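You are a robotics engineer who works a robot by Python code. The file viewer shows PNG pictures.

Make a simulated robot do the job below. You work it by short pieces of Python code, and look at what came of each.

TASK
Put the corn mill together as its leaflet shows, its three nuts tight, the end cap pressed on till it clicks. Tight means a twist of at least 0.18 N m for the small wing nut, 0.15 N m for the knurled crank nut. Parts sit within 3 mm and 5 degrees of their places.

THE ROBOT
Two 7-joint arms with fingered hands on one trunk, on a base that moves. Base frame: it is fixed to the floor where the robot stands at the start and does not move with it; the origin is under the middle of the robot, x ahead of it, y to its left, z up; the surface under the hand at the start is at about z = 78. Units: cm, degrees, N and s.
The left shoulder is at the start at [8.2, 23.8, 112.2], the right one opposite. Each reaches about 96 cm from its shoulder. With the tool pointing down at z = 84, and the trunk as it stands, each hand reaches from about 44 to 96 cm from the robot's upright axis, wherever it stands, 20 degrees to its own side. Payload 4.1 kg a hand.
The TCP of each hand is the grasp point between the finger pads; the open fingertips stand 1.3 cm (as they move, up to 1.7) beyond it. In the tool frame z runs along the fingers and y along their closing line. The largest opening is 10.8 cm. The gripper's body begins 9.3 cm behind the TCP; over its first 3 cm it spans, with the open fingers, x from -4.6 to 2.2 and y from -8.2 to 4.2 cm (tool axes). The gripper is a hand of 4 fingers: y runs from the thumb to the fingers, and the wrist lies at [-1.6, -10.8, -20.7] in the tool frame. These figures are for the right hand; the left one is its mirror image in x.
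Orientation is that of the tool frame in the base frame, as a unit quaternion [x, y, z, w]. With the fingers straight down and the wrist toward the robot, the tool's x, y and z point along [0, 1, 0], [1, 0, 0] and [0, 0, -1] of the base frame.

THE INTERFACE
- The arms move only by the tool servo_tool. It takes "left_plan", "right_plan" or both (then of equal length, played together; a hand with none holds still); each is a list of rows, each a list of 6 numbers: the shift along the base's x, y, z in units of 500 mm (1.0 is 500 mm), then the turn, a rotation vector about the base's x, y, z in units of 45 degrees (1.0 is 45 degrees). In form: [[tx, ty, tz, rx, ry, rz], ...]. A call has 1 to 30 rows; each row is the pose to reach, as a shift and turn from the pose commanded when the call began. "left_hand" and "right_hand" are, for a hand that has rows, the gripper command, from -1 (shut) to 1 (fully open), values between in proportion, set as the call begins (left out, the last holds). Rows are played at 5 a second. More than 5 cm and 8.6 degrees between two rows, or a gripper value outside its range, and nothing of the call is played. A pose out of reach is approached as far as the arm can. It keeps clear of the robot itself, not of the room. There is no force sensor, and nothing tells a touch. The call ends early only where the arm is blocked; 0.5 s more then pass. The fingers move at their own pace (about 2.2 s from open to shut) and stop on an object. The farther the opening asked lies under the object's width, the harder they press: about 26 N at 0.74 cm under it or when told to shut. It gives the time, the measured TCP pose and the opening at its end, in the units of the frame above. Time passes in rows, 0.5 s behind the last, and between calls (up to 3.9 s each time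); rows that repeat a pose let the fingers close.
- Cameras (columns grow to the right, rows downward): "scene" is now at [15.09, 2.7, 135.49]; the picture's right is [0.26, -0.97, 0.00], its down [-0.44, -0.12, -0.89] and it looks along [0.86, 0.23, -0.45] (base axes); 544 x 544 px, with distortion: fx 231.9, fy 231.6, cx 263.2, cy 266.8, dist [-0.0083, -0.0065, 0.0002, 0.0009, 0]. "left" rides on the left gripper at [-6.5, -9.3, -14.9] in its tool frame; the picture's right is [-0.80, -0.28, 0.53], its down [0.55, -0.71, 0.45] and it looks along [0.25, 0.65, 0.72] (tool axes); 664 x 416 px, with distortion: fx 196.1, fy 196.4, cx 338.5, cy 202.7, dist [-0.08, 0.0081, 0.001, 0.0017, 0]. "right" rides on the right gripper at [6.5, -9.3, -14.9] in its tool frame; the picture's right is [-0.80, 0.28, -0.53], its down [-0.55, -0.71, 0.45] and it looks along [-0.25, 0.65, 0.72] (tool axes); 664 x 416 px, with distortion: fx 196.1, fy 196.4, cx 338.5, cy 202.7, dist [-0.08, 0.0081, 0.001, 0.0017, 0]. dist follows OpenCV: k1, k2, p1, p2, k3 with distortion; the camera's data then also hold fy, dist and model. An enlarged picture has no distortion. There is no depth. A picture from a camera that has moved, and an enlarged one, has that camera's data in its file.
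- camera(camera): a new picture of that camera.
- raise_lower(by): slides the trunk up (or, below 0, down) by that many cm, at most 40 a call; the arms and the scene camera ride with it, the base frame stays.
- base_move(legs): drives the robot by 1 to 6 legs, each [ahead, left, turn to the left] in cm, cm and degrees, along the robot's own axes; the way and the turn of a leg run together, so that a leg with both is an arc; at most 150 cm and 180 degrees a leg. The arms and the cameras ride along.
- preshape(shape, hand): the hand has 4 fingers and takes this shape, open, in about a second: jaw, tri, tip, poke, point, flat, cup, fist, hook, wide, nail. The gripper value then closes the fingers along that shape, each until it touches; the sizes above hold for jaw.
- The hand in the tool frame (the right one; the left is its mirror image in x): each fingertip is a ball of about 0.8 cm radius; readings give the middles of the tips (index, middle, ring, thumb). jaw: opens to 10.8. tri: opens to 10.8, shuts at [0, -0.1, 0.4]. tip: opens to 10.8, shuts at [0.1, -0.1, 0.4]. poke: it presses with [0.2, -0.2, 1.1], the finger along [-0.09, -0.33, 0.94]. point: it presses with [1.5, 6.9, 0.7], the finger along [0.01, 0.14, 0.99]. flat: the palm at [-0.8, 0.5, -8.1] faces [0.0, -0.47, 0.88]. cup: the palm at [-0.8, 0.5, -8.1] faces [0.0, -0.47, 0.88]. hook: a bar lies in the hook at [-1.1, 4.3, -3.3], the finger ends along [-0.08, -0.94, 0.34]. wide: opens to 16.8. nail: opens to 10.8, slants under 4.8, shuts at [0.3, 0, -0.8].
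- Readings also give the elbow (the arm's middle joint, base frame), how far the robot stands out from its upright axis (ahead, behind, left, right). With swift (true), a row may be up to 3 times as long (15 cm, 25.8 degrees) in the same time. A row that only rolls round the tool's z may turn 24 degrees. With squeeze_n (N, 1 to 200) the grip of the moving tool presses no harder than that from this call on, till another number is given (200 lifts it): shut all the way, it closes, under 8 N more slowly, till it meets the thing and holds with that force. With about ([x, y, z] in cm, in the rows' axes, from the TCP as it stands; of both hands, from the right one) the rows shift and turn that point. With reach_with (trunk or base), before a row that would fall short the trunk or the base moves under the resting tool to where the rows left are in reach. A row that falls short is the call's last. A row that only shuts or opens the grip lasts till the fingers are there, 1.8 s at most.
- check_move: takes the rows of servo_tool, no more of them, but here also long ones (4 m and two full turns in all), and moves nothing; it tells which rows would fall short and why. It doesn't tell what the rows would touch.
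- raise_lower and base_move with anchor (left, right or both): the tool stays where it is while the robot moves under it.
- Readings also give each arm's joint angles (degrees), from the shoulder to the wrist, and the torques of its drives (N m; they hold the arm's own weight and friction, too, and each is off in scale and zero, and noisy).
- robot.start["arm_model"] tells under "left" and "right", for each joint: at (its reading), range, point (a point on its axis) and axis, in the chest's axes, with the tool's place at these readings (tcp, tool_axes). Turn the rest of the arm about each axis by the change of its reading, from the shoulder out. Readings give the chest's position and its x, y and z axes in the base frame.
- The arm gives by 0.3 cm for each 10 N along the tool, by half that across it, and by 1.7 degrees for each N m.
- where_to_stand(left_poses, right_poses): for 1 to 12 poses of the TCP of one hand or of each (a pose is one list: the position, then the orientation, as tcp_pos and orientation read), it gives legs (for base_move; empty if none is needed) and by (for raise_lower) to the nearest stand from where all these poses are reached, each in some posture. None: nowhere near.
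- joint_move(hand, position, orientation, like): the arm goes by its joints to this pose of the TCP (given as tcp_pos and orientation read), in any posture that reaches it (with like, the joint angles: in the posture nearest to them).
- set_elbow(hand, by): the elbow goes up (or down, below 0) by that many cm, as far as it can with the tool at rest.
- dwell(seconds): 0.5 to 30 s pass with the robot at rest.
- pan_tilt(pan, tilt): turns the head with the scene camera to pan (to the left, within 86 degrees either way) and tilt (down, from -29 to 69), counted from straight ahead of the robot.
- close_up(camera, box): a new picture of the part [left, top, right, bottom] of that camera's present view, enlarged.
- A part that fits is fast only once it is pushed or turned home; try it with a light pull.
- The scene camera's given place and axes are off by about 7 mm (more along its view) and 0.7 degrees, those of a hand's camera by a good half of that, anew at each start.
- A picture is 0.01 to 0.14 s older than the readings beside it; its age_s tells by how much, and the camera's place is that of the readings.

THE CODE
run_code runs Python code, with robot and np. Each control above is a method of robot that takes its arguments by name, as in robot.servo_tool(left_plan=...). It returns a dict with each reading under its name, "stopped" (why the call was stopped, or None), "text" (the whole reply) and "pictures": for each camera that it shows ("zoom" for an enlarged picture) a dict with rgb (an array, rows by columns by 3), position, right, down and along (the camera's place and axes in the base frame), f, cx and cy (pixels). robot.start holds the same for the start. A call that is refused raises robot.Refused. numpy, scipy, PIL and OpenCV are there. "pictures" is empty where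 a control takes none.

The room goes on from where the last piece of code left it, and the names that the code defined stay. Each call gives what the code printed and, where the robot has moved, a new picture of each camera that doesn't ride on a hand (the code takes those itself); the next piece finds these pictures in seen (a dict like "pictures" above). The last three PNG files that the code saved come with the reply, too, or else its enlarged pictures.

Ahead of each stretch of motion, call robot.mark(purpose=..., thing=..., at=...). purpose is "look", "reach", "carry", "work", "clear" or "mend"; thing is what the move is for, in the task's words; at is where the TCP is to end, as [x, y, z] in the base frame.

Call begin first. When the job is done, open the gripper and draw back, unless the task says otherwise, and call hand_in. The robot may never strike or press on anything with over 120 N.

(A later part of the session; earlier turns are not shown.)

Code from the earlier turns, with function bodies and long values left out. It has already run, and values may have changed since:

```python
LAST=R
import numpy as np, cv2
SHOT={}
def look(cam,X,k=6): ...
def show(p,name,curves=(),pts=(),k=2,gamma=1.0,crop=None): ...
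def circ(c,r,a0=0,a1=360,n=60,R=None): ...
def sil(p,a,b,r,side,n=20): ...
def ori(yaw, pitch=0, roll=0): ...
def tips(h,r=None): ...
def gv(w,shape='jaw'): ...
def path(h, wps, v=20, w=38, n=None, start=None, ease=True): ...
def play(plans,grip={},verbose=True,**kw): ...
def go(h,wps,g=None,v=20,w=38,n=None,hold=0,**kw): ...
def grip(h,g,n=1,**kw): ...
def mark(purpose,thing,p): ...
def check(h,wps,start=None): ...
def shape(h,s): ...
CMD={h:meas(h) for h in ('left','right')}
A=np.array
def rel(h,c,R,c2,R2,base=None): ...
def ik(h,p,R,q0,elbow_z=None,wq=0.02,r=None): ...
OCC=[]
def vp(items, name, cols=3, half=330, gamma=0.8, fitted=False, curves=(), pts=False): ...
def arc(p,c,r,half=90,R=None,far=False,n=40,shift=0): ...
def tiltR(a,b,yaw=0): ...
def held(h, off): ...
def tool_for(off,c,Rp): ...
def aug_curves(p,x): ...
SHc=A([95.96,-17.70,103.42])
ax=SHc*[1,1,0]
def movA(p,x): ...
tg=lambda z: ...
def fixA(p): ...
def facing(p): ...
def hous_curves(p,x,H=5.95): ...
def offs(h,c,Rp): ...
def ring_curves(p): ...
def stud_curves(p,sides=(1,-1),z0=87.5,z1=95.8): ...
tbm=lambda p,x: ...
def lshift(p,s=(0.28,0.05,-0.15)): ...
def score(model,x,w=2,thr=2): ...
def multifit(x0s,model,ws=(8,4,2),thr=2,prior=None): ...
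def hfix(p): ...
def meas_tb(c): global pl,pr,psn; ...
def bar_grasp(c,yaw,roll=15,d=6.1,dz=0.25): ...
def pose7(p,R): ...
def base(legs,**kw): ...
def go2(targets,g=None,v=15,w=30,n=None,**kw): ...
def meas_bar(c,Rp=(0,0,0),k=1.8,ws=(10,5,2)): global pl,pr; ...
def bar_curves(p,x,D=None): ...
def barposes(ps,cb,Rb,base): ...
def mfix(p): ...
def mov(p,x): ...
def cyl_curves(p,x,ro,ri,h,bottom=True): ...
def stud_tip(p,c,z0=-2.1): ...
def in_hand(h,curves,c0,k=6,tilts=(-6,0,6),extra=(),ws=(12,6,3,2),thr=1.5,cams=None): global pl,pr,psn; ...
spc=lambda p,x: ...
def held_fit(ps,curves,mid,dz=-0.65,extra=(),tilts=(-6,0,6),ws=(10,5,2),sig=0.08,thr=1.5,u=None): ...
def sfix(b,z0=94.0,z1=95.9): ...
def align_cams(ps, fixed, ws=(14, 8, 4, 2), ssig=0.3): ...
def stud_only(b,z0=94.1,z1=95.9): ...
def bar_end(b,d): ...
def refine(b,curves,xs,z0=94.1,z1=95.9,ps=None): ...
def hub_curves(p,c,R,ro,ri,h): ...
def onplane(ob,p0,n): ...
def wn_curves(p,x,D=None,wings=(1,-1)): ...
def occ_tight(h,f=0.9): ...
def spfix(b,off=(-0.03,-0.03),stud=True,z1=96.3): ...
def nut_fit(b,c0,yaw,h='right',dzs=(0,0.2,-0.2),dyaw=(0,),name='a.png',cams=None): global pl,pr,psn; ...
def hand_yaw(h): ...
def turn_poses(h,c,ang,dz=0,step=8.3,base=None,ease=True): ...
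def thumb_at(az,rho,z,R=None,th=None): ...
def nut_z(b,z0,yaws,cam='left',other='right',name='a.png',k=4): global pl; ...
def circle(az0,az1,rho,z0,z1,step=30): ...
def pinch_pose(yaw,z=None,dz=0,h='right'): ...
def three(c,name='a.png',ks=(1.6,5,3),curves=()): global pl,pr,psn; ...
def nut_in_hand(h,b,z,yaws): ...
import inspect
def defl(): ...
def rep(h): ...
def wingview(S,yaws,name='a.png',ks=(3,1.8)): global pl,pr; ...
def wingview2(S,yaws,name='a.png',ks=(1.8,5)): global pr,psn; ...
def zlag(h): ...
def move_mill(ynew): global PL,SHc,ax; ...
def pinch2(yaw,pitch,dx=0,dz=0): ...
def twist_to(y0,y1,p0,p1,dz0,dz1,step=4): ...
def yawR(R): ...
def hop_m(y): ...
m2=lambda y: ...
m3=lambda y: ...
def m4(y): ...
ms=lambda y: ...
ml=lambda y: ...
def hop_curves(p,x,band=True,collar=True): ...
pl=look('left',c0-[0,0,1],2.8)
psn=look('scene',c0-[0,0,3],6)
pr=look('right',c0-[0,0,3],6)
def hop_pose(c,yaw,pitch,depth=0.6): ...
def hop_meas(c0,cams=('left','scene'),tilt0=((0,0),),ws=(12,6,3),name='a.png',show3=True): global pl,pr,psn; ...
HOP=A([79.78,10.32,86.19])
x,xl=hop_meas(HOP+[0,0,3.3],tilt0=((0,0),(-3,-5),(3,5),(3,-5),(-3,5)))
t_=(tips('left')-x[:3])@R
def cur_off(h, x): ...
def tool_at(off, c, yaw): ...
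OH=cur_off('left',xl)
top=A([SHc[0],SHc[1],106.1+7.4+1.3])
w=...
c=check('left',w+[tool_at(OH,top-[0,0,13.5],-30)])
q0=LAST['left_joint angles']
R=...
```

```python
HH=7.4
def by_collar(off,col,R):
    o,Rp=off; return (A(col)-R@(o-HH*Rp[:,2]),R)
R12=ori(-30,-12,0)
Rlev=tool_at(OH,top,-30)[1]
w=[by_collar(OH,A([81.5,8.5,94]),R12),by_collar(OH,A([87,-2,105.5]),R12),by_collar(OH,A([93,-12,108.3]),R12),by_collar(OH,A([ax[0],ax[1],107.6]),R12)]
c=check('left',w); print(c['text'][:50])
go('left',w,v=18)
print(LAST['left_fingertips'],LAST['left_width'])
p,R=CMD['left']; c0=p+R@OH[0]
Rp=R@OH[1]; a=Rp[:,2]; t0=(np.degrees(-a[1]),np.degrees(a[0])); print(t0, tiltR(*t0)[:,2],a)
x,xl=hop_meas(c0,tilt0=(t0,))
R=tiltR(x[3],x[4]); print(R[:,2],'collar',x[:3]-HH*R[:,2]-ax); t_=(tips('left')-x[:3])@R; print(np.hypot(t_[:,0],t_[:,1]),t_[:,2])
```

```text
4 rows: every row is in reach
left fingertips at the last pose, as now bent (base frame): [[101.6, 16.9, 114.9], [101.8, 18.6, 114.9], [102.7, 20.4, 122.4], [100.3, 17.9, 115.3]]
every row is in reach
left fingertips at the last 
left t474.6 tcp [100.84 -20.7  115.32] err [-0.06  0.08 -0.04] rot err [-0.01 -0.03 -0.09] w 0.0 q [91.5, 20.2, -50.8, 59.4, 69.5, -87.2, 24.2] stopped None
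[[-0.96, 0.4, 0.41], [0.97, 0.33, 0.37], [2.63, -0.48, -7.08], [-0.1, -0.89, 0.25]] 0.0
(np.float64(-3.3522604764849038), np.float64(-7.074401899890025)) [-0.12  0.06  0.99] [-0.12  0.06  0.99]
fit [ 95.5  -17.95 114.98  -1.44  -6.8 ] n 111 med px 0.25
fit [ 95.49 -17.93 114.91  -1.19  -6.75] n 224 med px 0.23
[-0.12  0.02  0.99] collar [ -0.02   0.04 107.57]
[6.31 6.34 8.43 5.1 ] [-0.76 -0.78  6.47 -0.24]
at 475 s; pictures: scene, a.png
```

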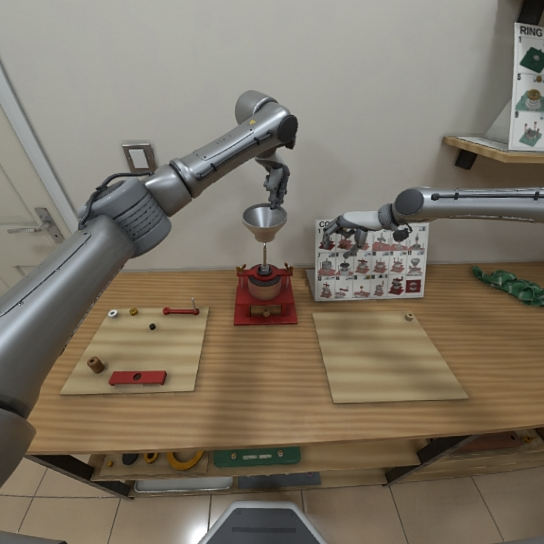

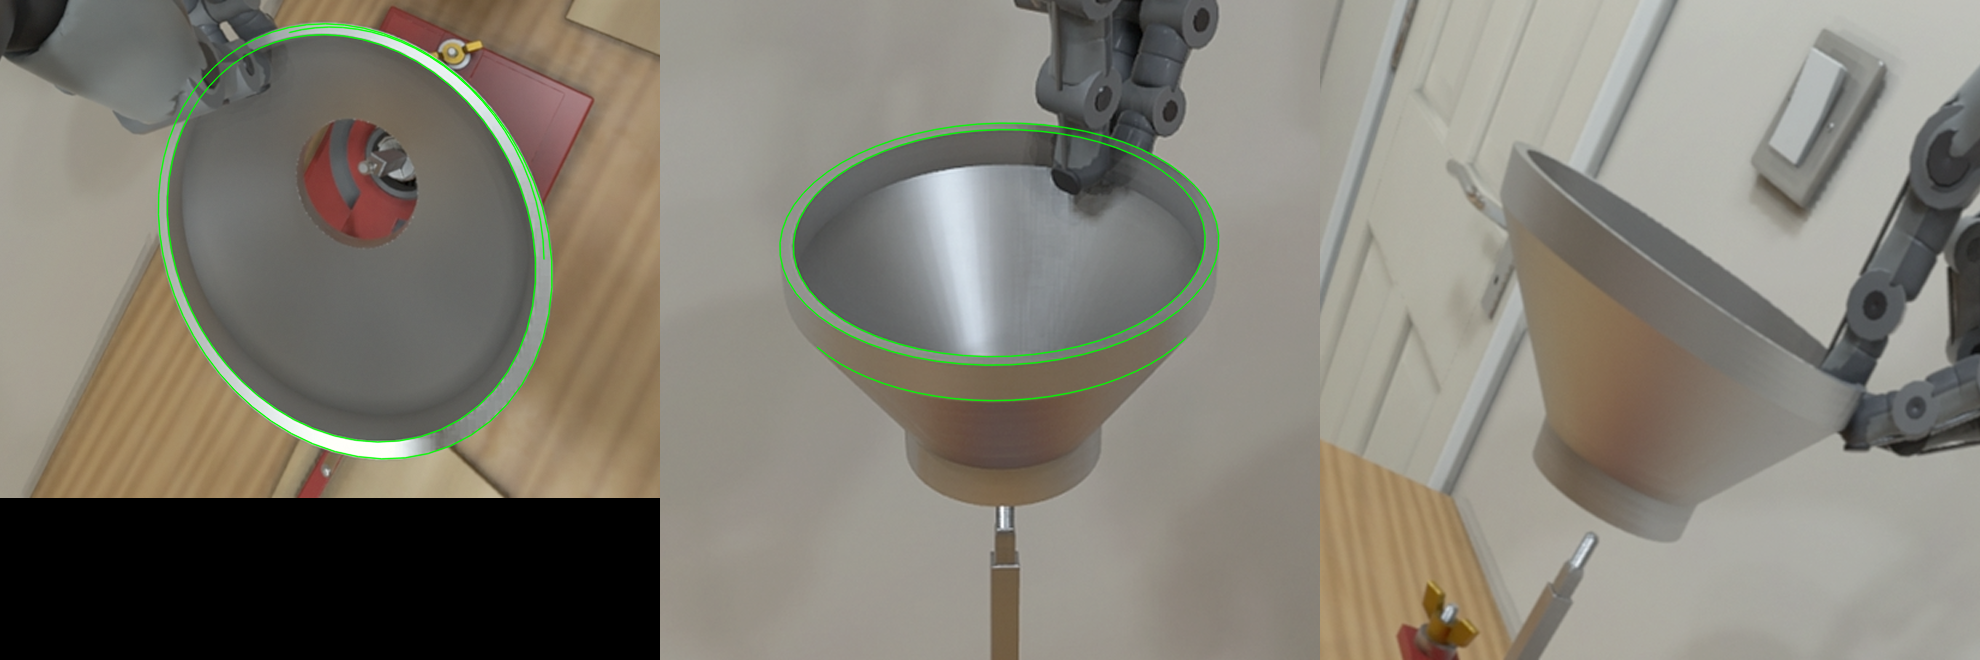

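```python
OH=cur_off('left',x)
tgt=tool_at(OH,ax+[0,0,95.65+HH],-30)
from scipy.spatial.transform import Rotation as Ro, Slerp
def mixR(R0,R1,a): return Ro.from_rotvec(Ro.from_matrix(R1@R0.T).as_rotvec()*a).as_matrix()@R0
w=[by_collar(OH,ax+[0,0,103],mixR(R12,tgt[1],0.3)),by_collar(OH,ax+[0,0,98.5],mixR(R12,tgt[1],0.95)),tgt]
c=check('left',w); print(c['text'][:50])
go('left',w,v=9)
print(LAST['left_fingertips'],LAST['left_width'])
c0=ax+[0,0,95.65+HH]
x,xl=hop_meas(c0,tilt0=((0,0),),name='b.png')
R=tiltR(x[3],x[4]); print(R[:,2],'collar',x[:3]-HH*R[:,2]-ax)
N=ax+[0,0,95.0]
three(N,'a.png',ks=(1.8,3.2,1.8))
```

```text
3 rows: every row is in reach
left fingertips at the last pose, as now bent (base frame): [[102.4, 17.0, 102.3], [102.7, 18.9, 102.2], [104.5, 20.7, 109.6], [101.3, 18.1, 102.8]]
every row is in reach
left fingertips at the last 
left t477.7 tcp [101.8  -20.73 102.77] err [-0.03  0.21 -0.03] rot err [ 0.15 -0.26  0.23] w 0.0 q [85.4, 14.0, -54.8, 48.6, 69.5, -81.2, 19.0] stopped None
[[-0.96, 0.4, 0.41], [0.97, 0.33, 0.37], [2.63, -0.48, -7.08], [-0.1, -0.89, 0.25]] 0.0
fit [ 96.27 -18.04 103.01   0.06  -0.95] n 112 med px 0.26
fit [ 96.26 -18.03 103.     0.05  -1.05] n 241 med px 0.35
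[-0.02 -0.    1.  ] collar [ 0.02  0.1  95.6 ]
at 478 s; pictures: scene, b.png, a.png
```

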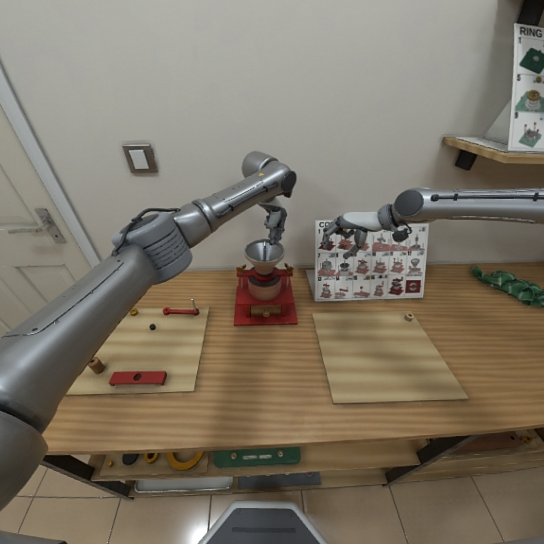

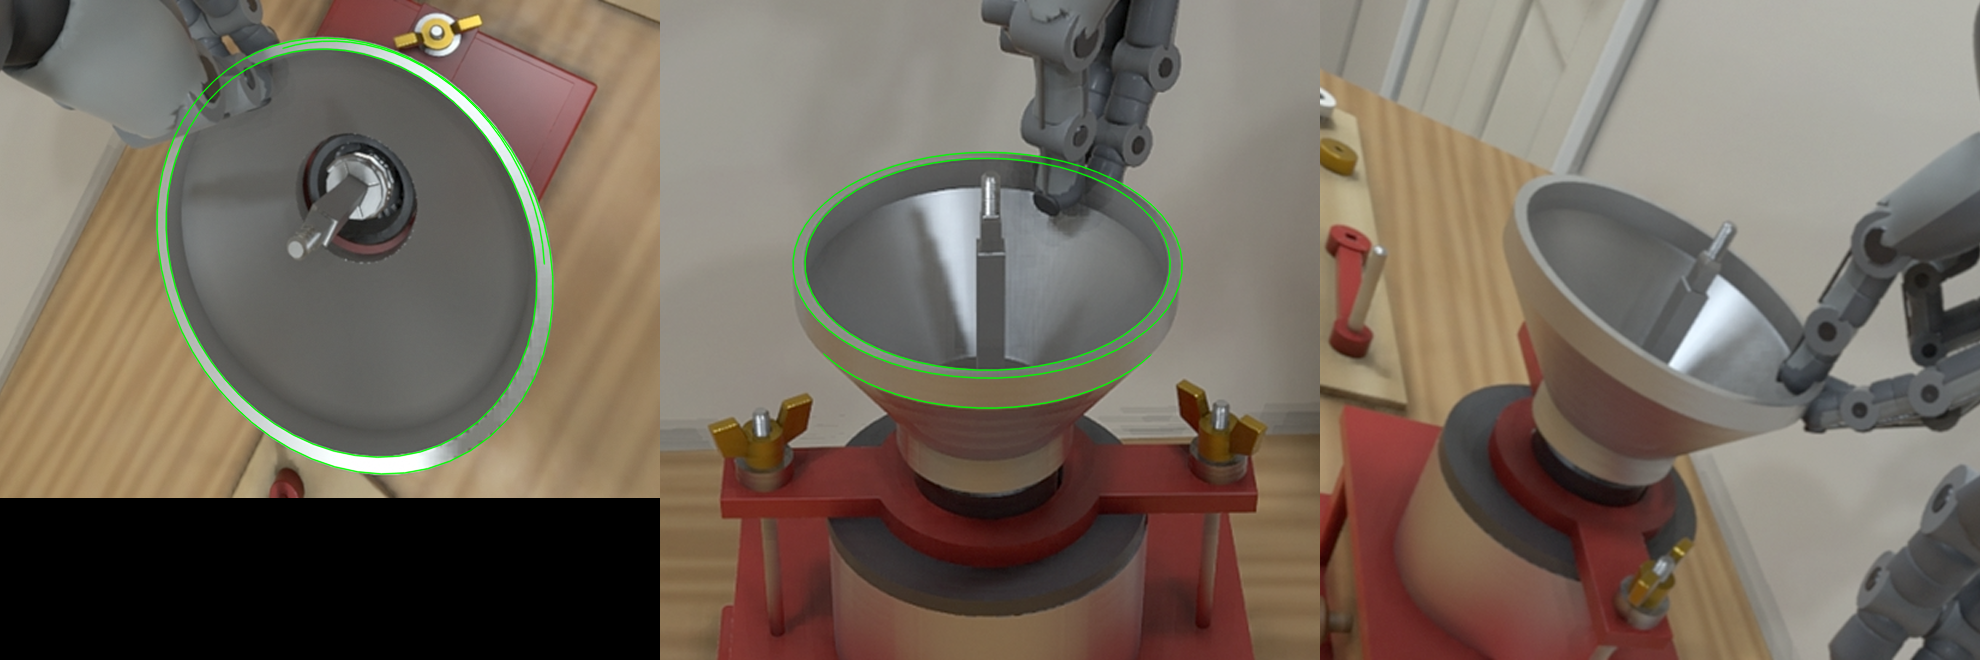

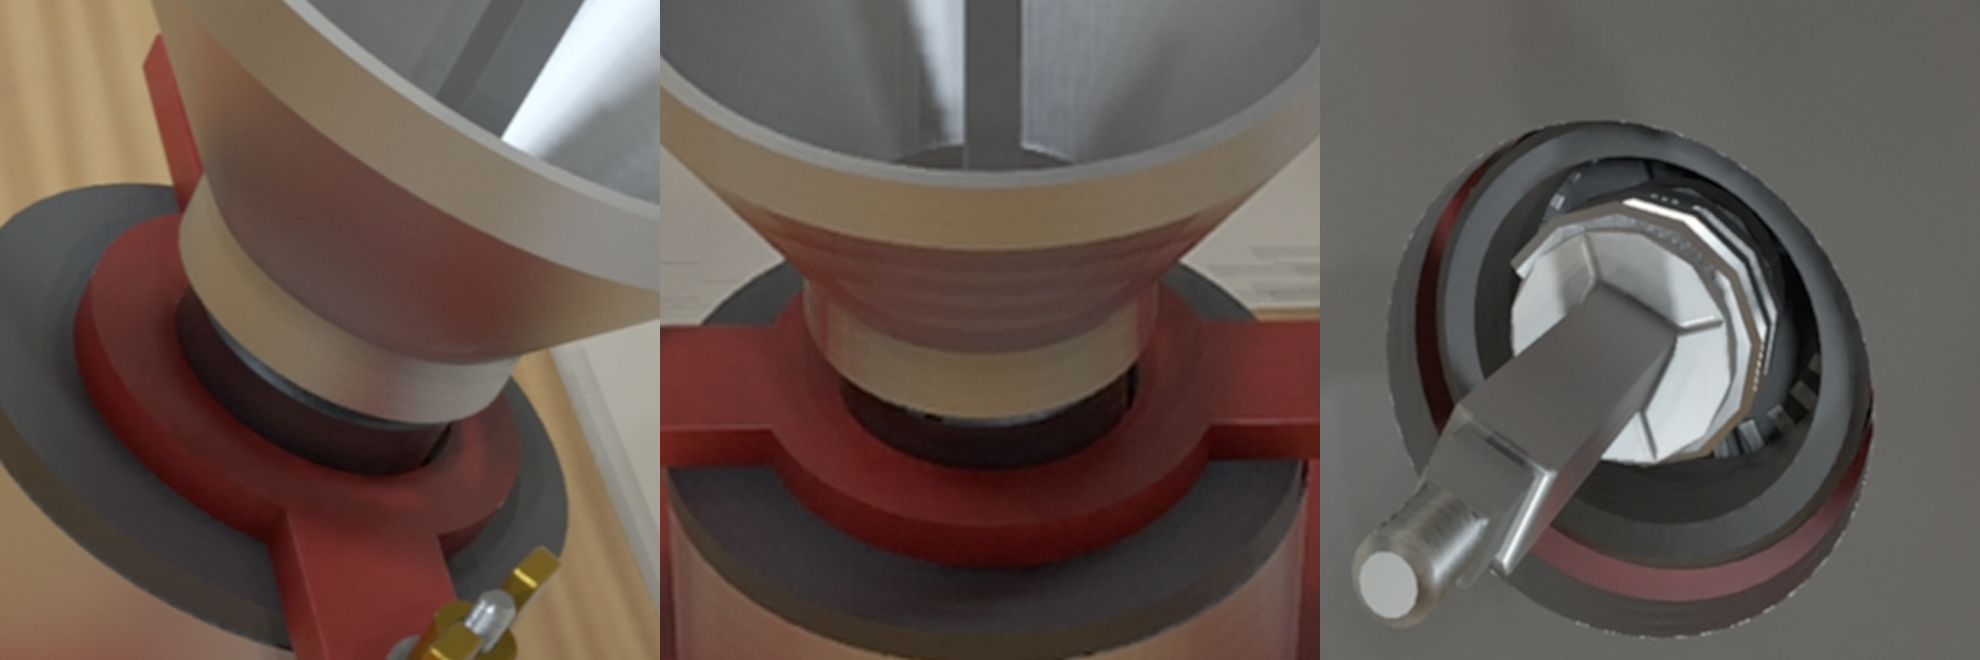

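```python
OCC.clear()
N0=ax+[0,0,94.9]
def far_arc(p,c,r_,half,n=24):
    o,_=p.pose(); a0=np.arctan2(*(c-o)[[1,0]]); t=a0+np.radians(np.linspace(-half,half,n))
    return c+np.c_[r_*np.cos(t),r_*np.sin(t),0*t]
def neck_c(p):
    if p is pl: return [arc(p,N0,1.97,75,np.eye(3),n=24),arc(p,N0,2.31,75,np.eye(3),n=24)]
    return [arc(p,N0-[0,0,1.03],2.49,80,np.eye(3),n=30)]+[sil(p,N0-[0,0,1.0],N0-[0,0,0.45],2.49,s) for s in (1,-1)]
def col_c(p,x):
    c=A(x[:3])
    if p is pl: return [arc(p,c,x[4],85,np.eye(3),n=30)]
    return [arc(p,c,x[3],80,np.eye(3),n=30)]+[sil(p,c+[0,0,0.1],c+[0,0,1.0],x[3],s) for s in (1,-1)]
ps3=[pr,psn,pl]
for p in ps3: SHOT.pop(p.shot,None)
align_cams(ps3,neck_c,ws=(10,5,2))
print([SHOT[p.shot][:3] for p in ps3])
xc=multifit([[ax[0],ax[1]+0.05,95.6+dz,2.95,2.58] for dz in (-0.1,0,0.1)],lambda x:[(p,c) for p in ps3 for c in col_c(p,x)],ws=(8,4,2))
print(xc[:3]-N0)
for p,nm,k in ((pr,'a.png',2.2),(psn,'b.png',4),(pl,'c.png',2.0)):
    vp([(p,N0+[0,0,0.4],k)],nm,cols=1,half=330,curves=neck_c(p)+col_c(p,xc))
```

```text
fit [ 0.22  0.7  -0.74] n 69 med px 0.35
fit [-0.03 -0.09 -0.06] n 66 med px 0.60
fit [-0.04 -0.03 -0.54] n 47 med px 0.26
[array([ 0.22,  0.7 , -0.74]), array([-0.03, -0.09, -0.06]), array([-0.04, -0.03, -0.54])]
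fit [ 96.3  -17.98  95.45   2.92   2.5 ] n 145 med px 0.39
[-0.08  0.15  0.55]
at 478 s; pictures: a.png, b.png, c.png
```

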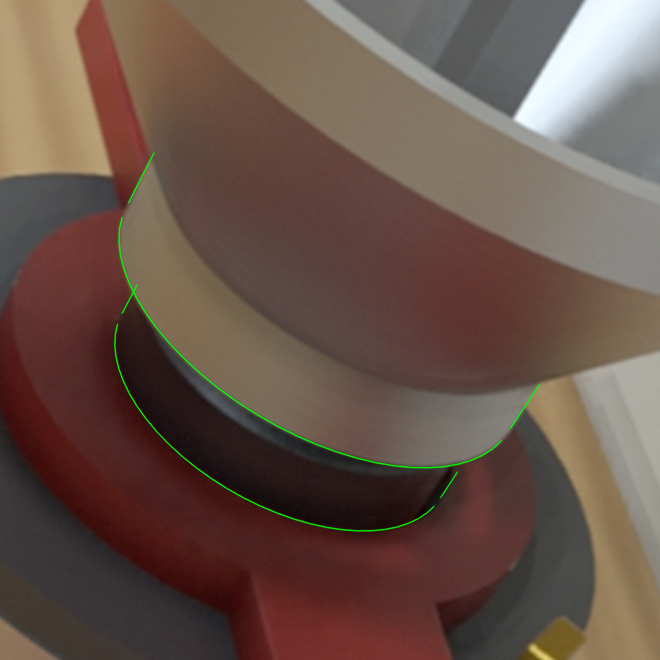

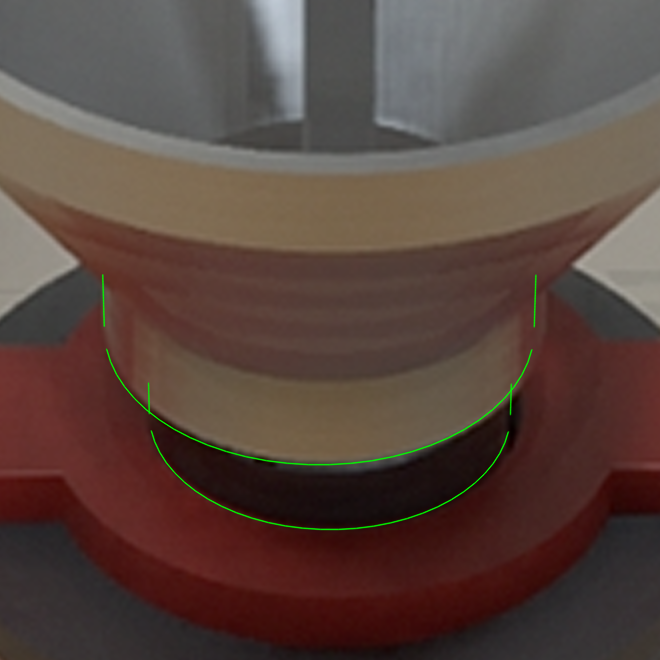

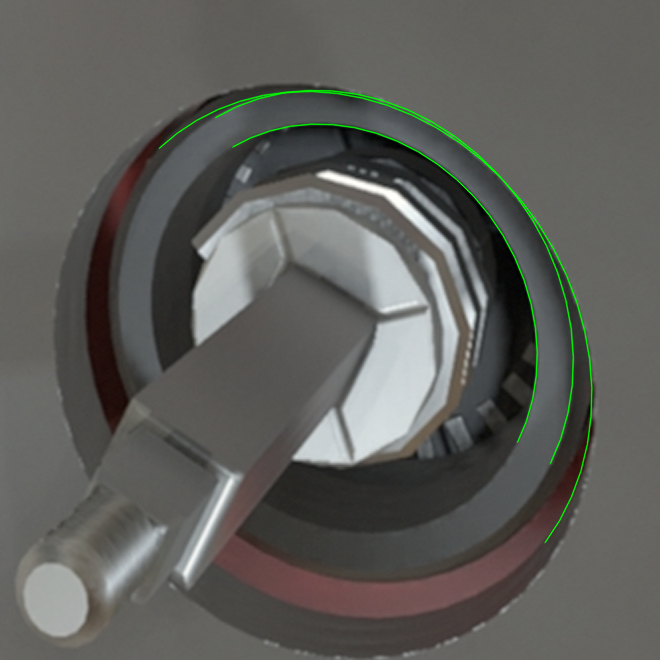

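```python
SHOT.pop(pl.shot,None)
nk=lambda p:[circ(N0,1.97,n=48),far_arc(p,N0,2.31,110,n=40)]
align_cams([pl],nk,ws=(8,4,2))
mL=lambda x:[(pl,far_arc(pl,A([x[0],x[1],x[2]]),x[3],75,n=36)),(pl,circ(A([x[0],x[1],x[2]+x[4]]),x[3],n=60))]
xL=multifit([[xc[0],xc[1],95.5,2.55,h_] for h_ in (1.1,1.3,1.5)],mL,ws=(10,5,2),prior=lambda x:[(x[2]-95.5)/0.02])
print(xL[:3]-N0,xL[3:])
vp([(pl,N0+[0,0,0.4],2.0)],'c.png',cols=1,half=380,curves=nk(pl)+[c for _,c in mL(xL)])
```

```text
fit [-0.04 -0.02 -0.5 ] n 80 med px 0.22
fit [ 96.33 -18.1   95.5    2.54   1.25] n 89 med px 0.48
[-0.05  0.02  0.6 ] [2.54 1.25]
at 478 s; pictures: c.png
```

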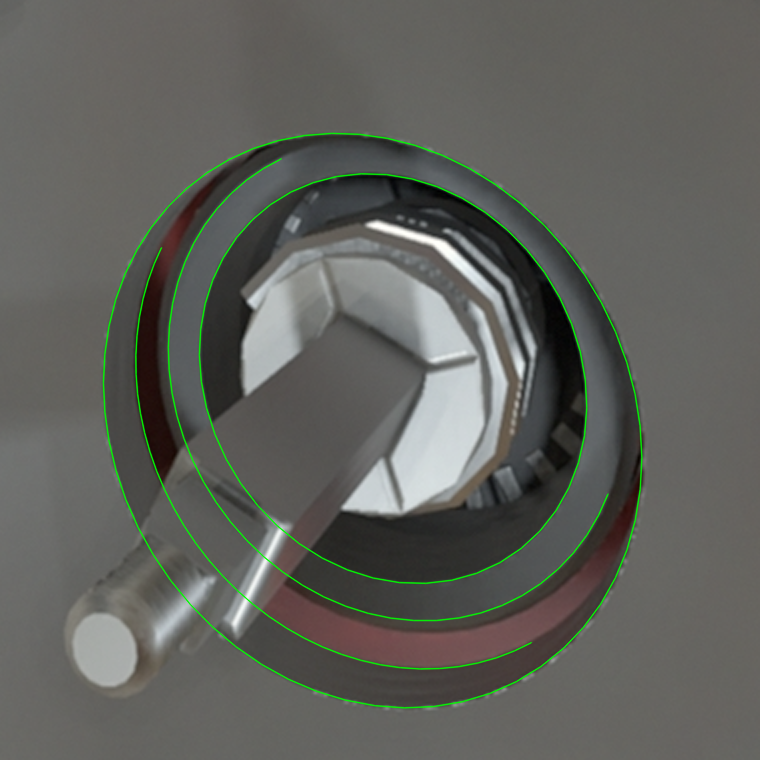

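```python
p,R=CMD['left']
Rc2=Ro.from_rotvec(np.radians([0,0.8,0])).as_matrix()
col=A([xL[0],xL[1],95.5]); col_new=col+[0.06,-0.06,0]
p1=col_new+Rc2@(p-col); R1=Rc2@R
go('left',[(p1+[0,0,-0.3],R1),(p1+[0,0,-1.6],R1)],v=1.8)
print(LAST['left_fingertips'],LAST['left_width'])
c0=ax+[0,0,93.9+HH]
x,xl=hop_meas(c0,tilt0=((0,0),),name='b.png')
R=tiltR(x[3],x[4]); print(R[:,2],'collar',x[:3]-HH*R[:,2]-ax)
three(ax+[0,0,94.5],'a.png',ks=(1.8,3.2,1.8))
```

```text
left t479.4 tcp [101.95 -20.8  101.19] err [-0.03  0.2   0.07] rot err [ 0.05 -0.1   0.13] w 0.0 q [85.1, 12.4, -54.9, 45.2, 69.8, -80.2, 17.2] stopped None
[[-0.82, 0.28, 0.4], [0.91, 0.28, 0.38], [2.63, -0.48, -7.08], [-0.17, -0.69, 0.31]] 0.0
fit [ 96.49 -18.08 101.53   1.67  -0.49] n 105 med px 0.26
fit [ 96.46 -18.11 101.47   2.65  -0.92] n 233 med px 0.39
[-0.02 -0.05  1.  ] collar [ 0.2   0.36 94.08]
at 479 s; pictures: scene, b.png, a.png
```

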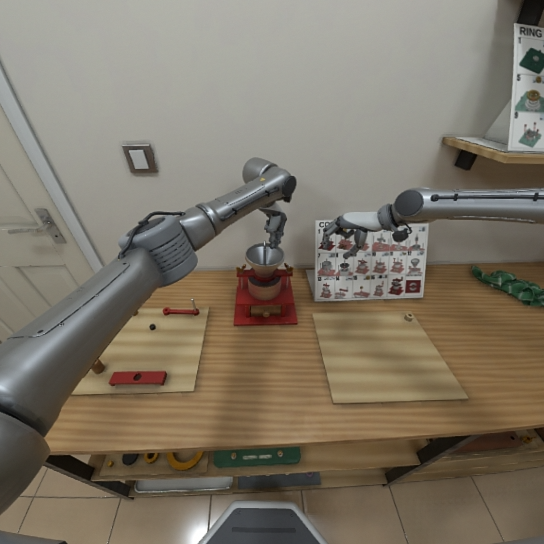

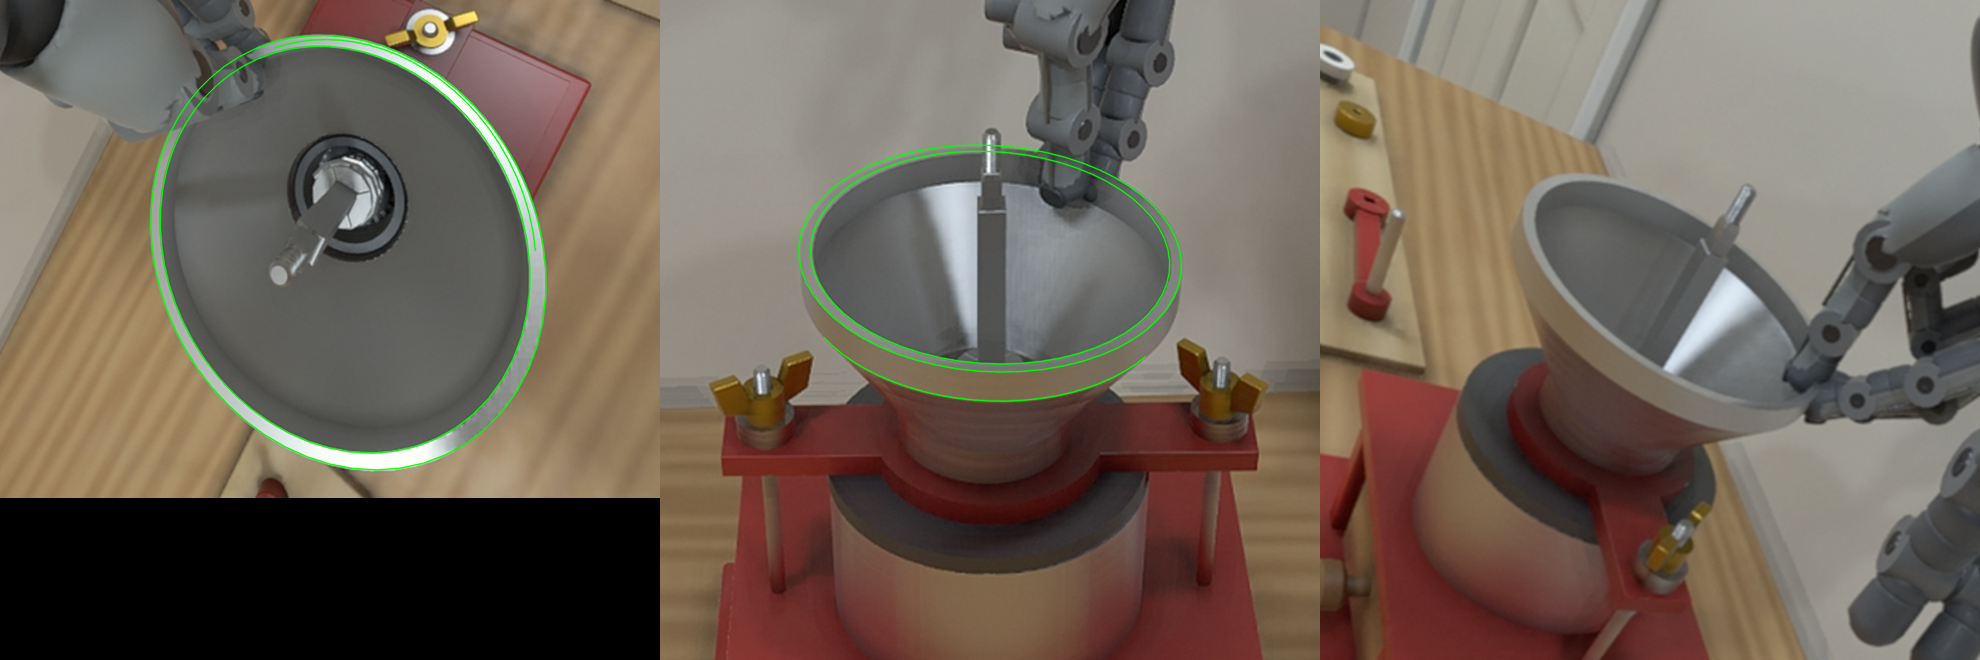

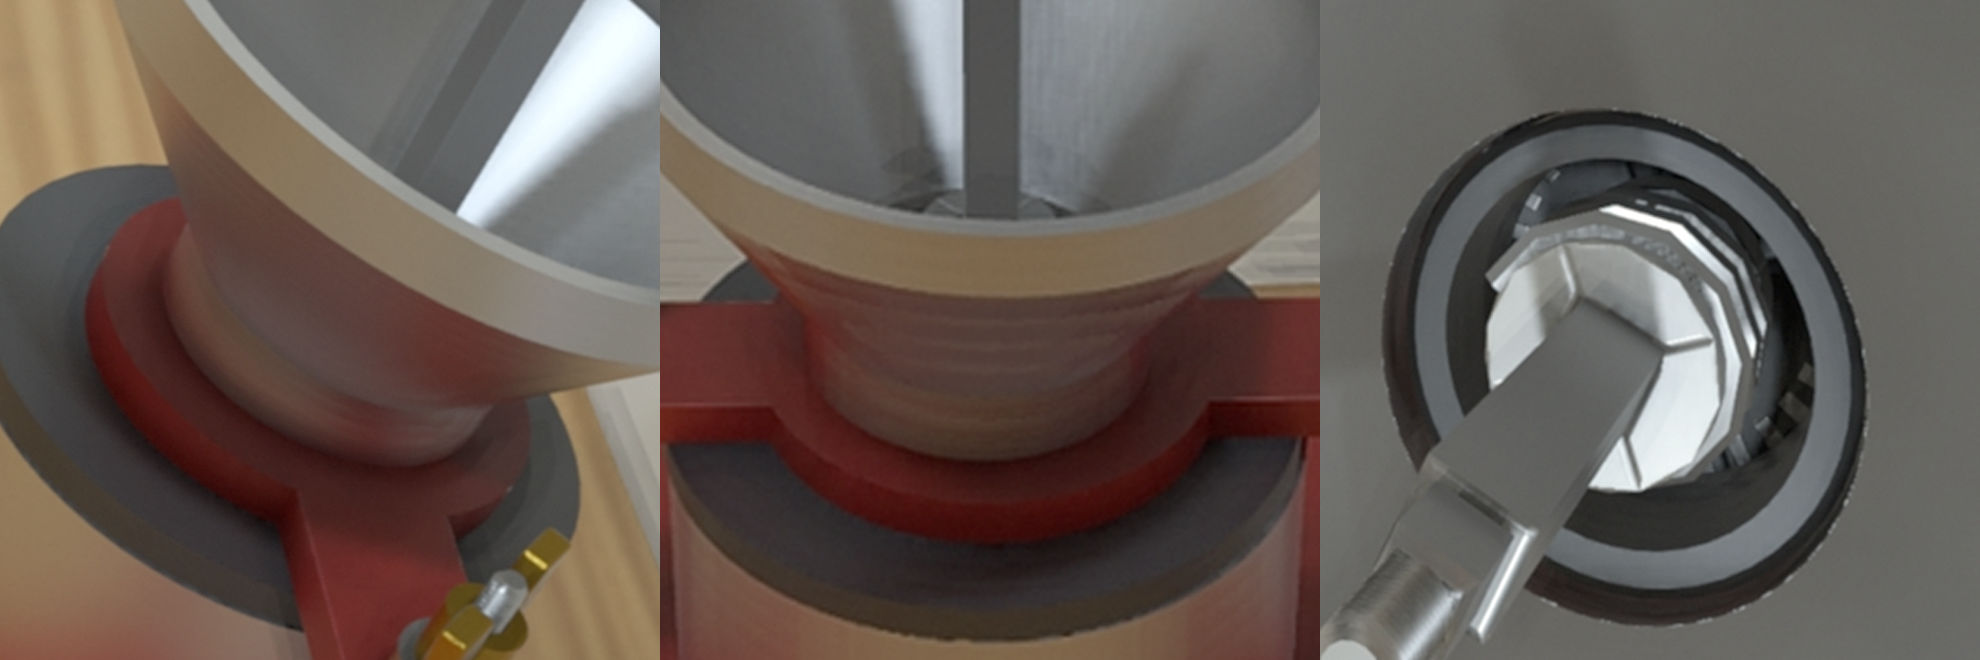

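```python
p,R=CMD['left']
mark('clear','hopper',p+[0,0,3])
play({'left':[(p,R)]*3+path('left',[(p+A([0.2,-0.1,2.6]),R)],v=7)},{'left':gv(2.4,'tri')},squeeze_n=200)
c0=ax+[0,0,93.9+HH]
x,xl=hop_meas(c0,cams=('left','scene','right'),tilt0=((0,0),),name='b.png')
R=tiltR(x[3],x[4]); print(R[:,2],'collar',x[:3]-HH*R[:,2]-ax)
three(ax+[0,0,94.5],'a.png',ks=(1.8,3.2,1.8))
```

```text
left t482.1 tcp [102.21 -20.97 103.66] err [ 0.02  0.14 -0.06] rot err [0.15 0.04 0.29] w 2.42 q [87.8, 11.8, -54.0, 42.1, 70.8, -81.8, 15.7] stopped None
fit [ 96.55 -18.   101.41  -0.25   0.34] n 116 med px 0.29
fit [ 96.54 -17.98 101.37  -0.11   0.12] n 384 med px 0.44
[0. 0. 1.] collar [ 0.14  0.13 93.97]
at 482 s; pictures: scene, b.png, a.png
```

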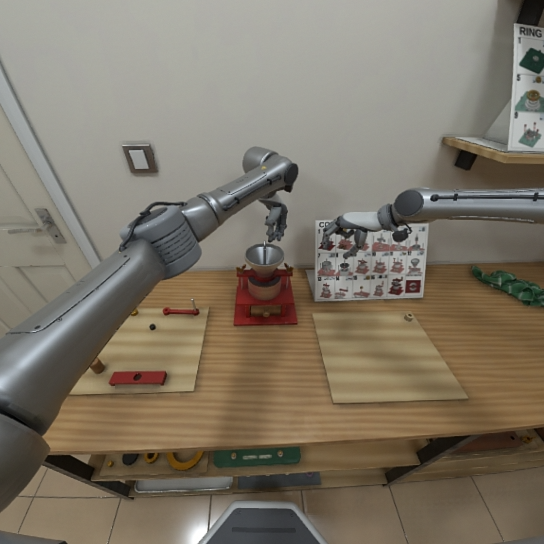

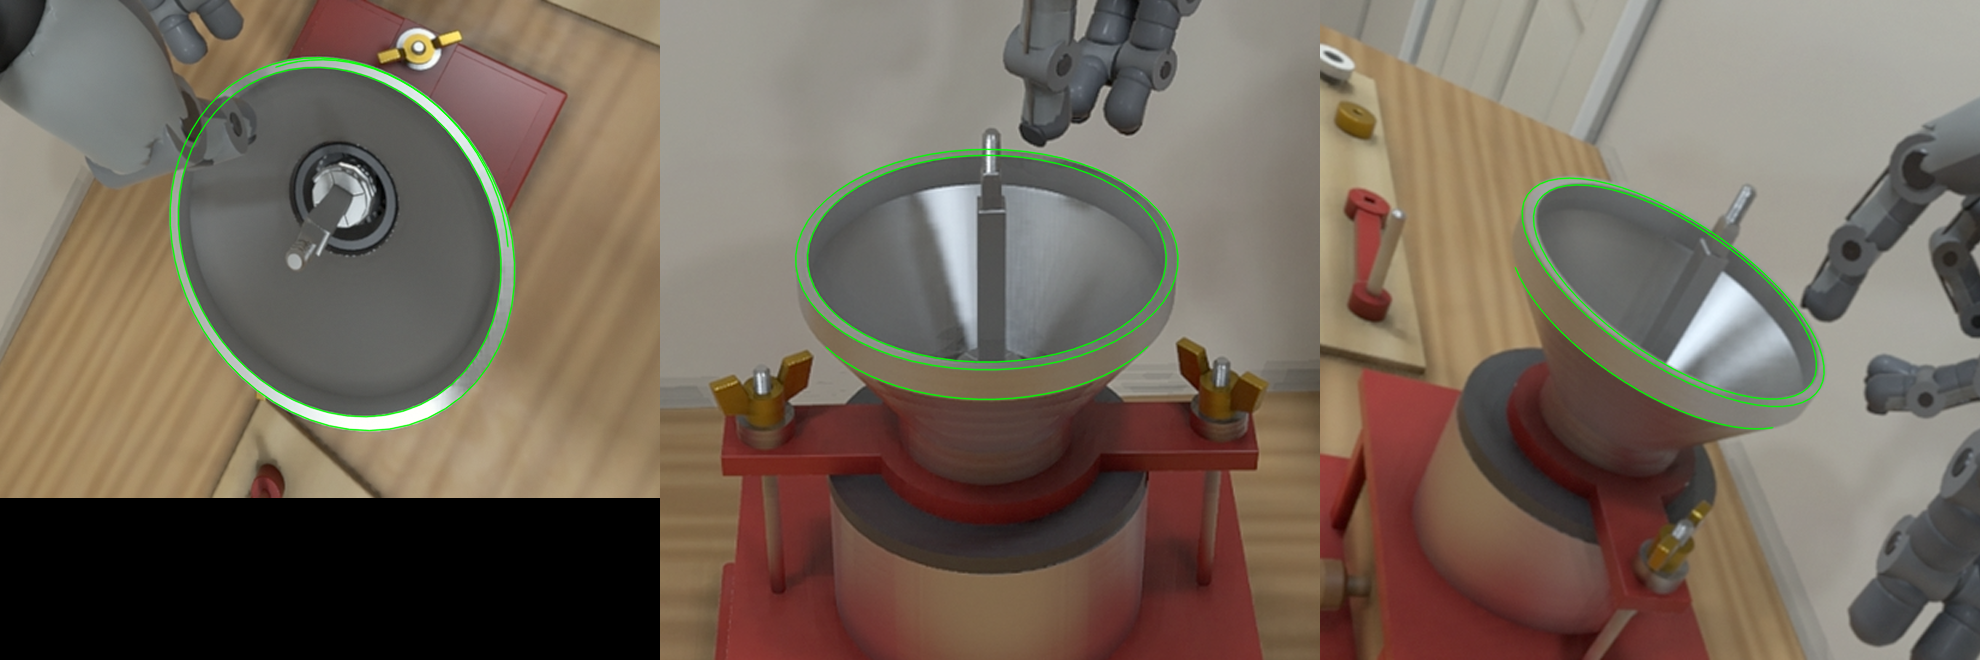

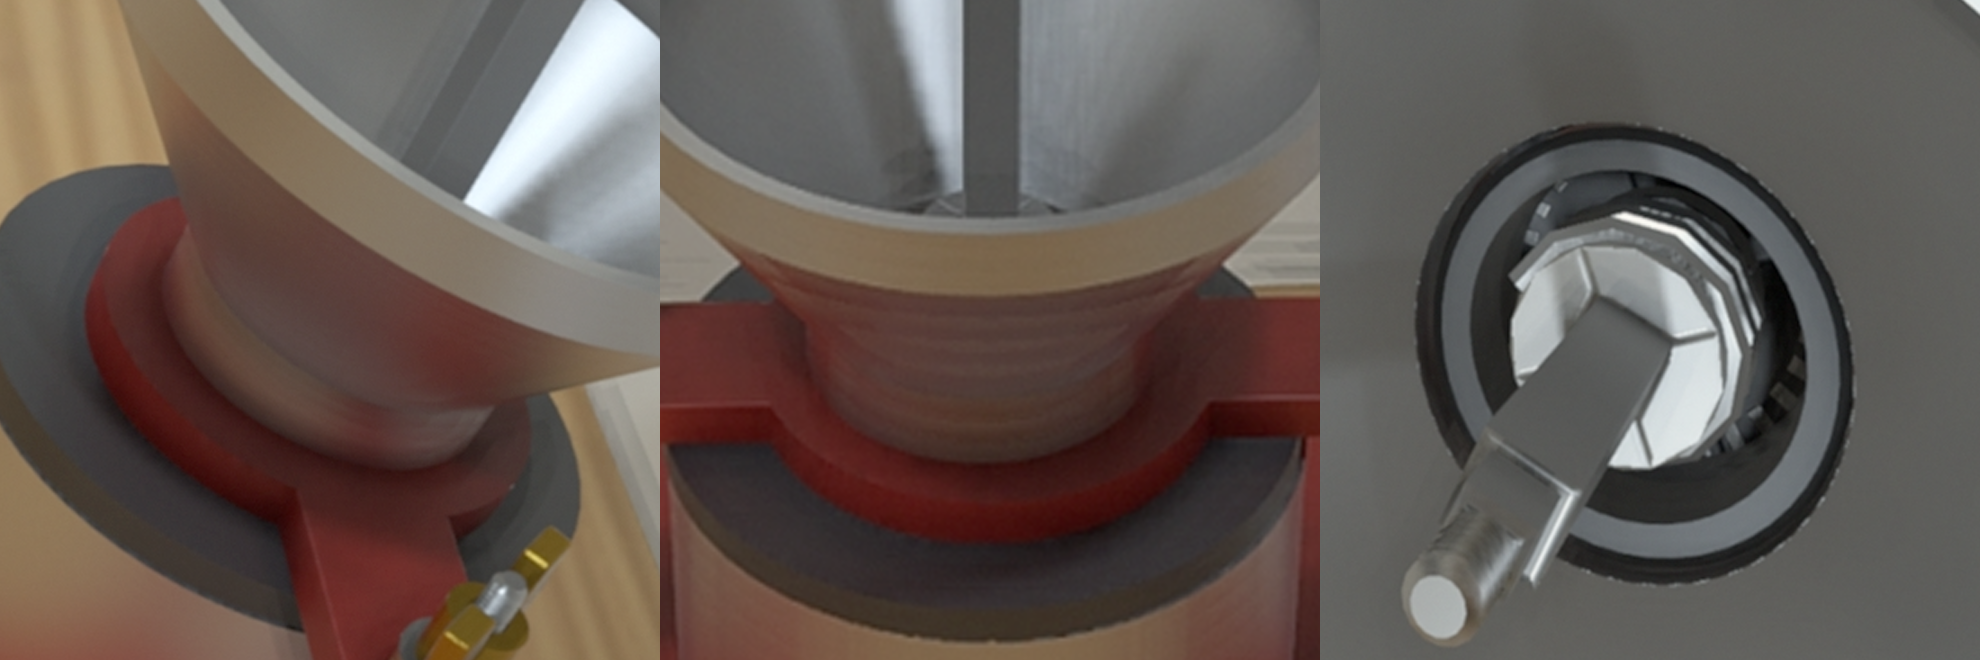

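```python
RIM=A([96.54,-17.98,101.37])
BRc=A([67.7,16.5,80.3])
pb=look('scene',BRc,6); show(pb,'a.png',k=2)
LF=A([99.5,-58,86]); pf=look('scene',LF,4); show(pf,'b.png',k=3)
pq=look('scene',A([90,22,80]),4.5); show(pq,'c.png',k=2)
```

```text
at 482 s; pictures: a.png, b.png, c.png
```

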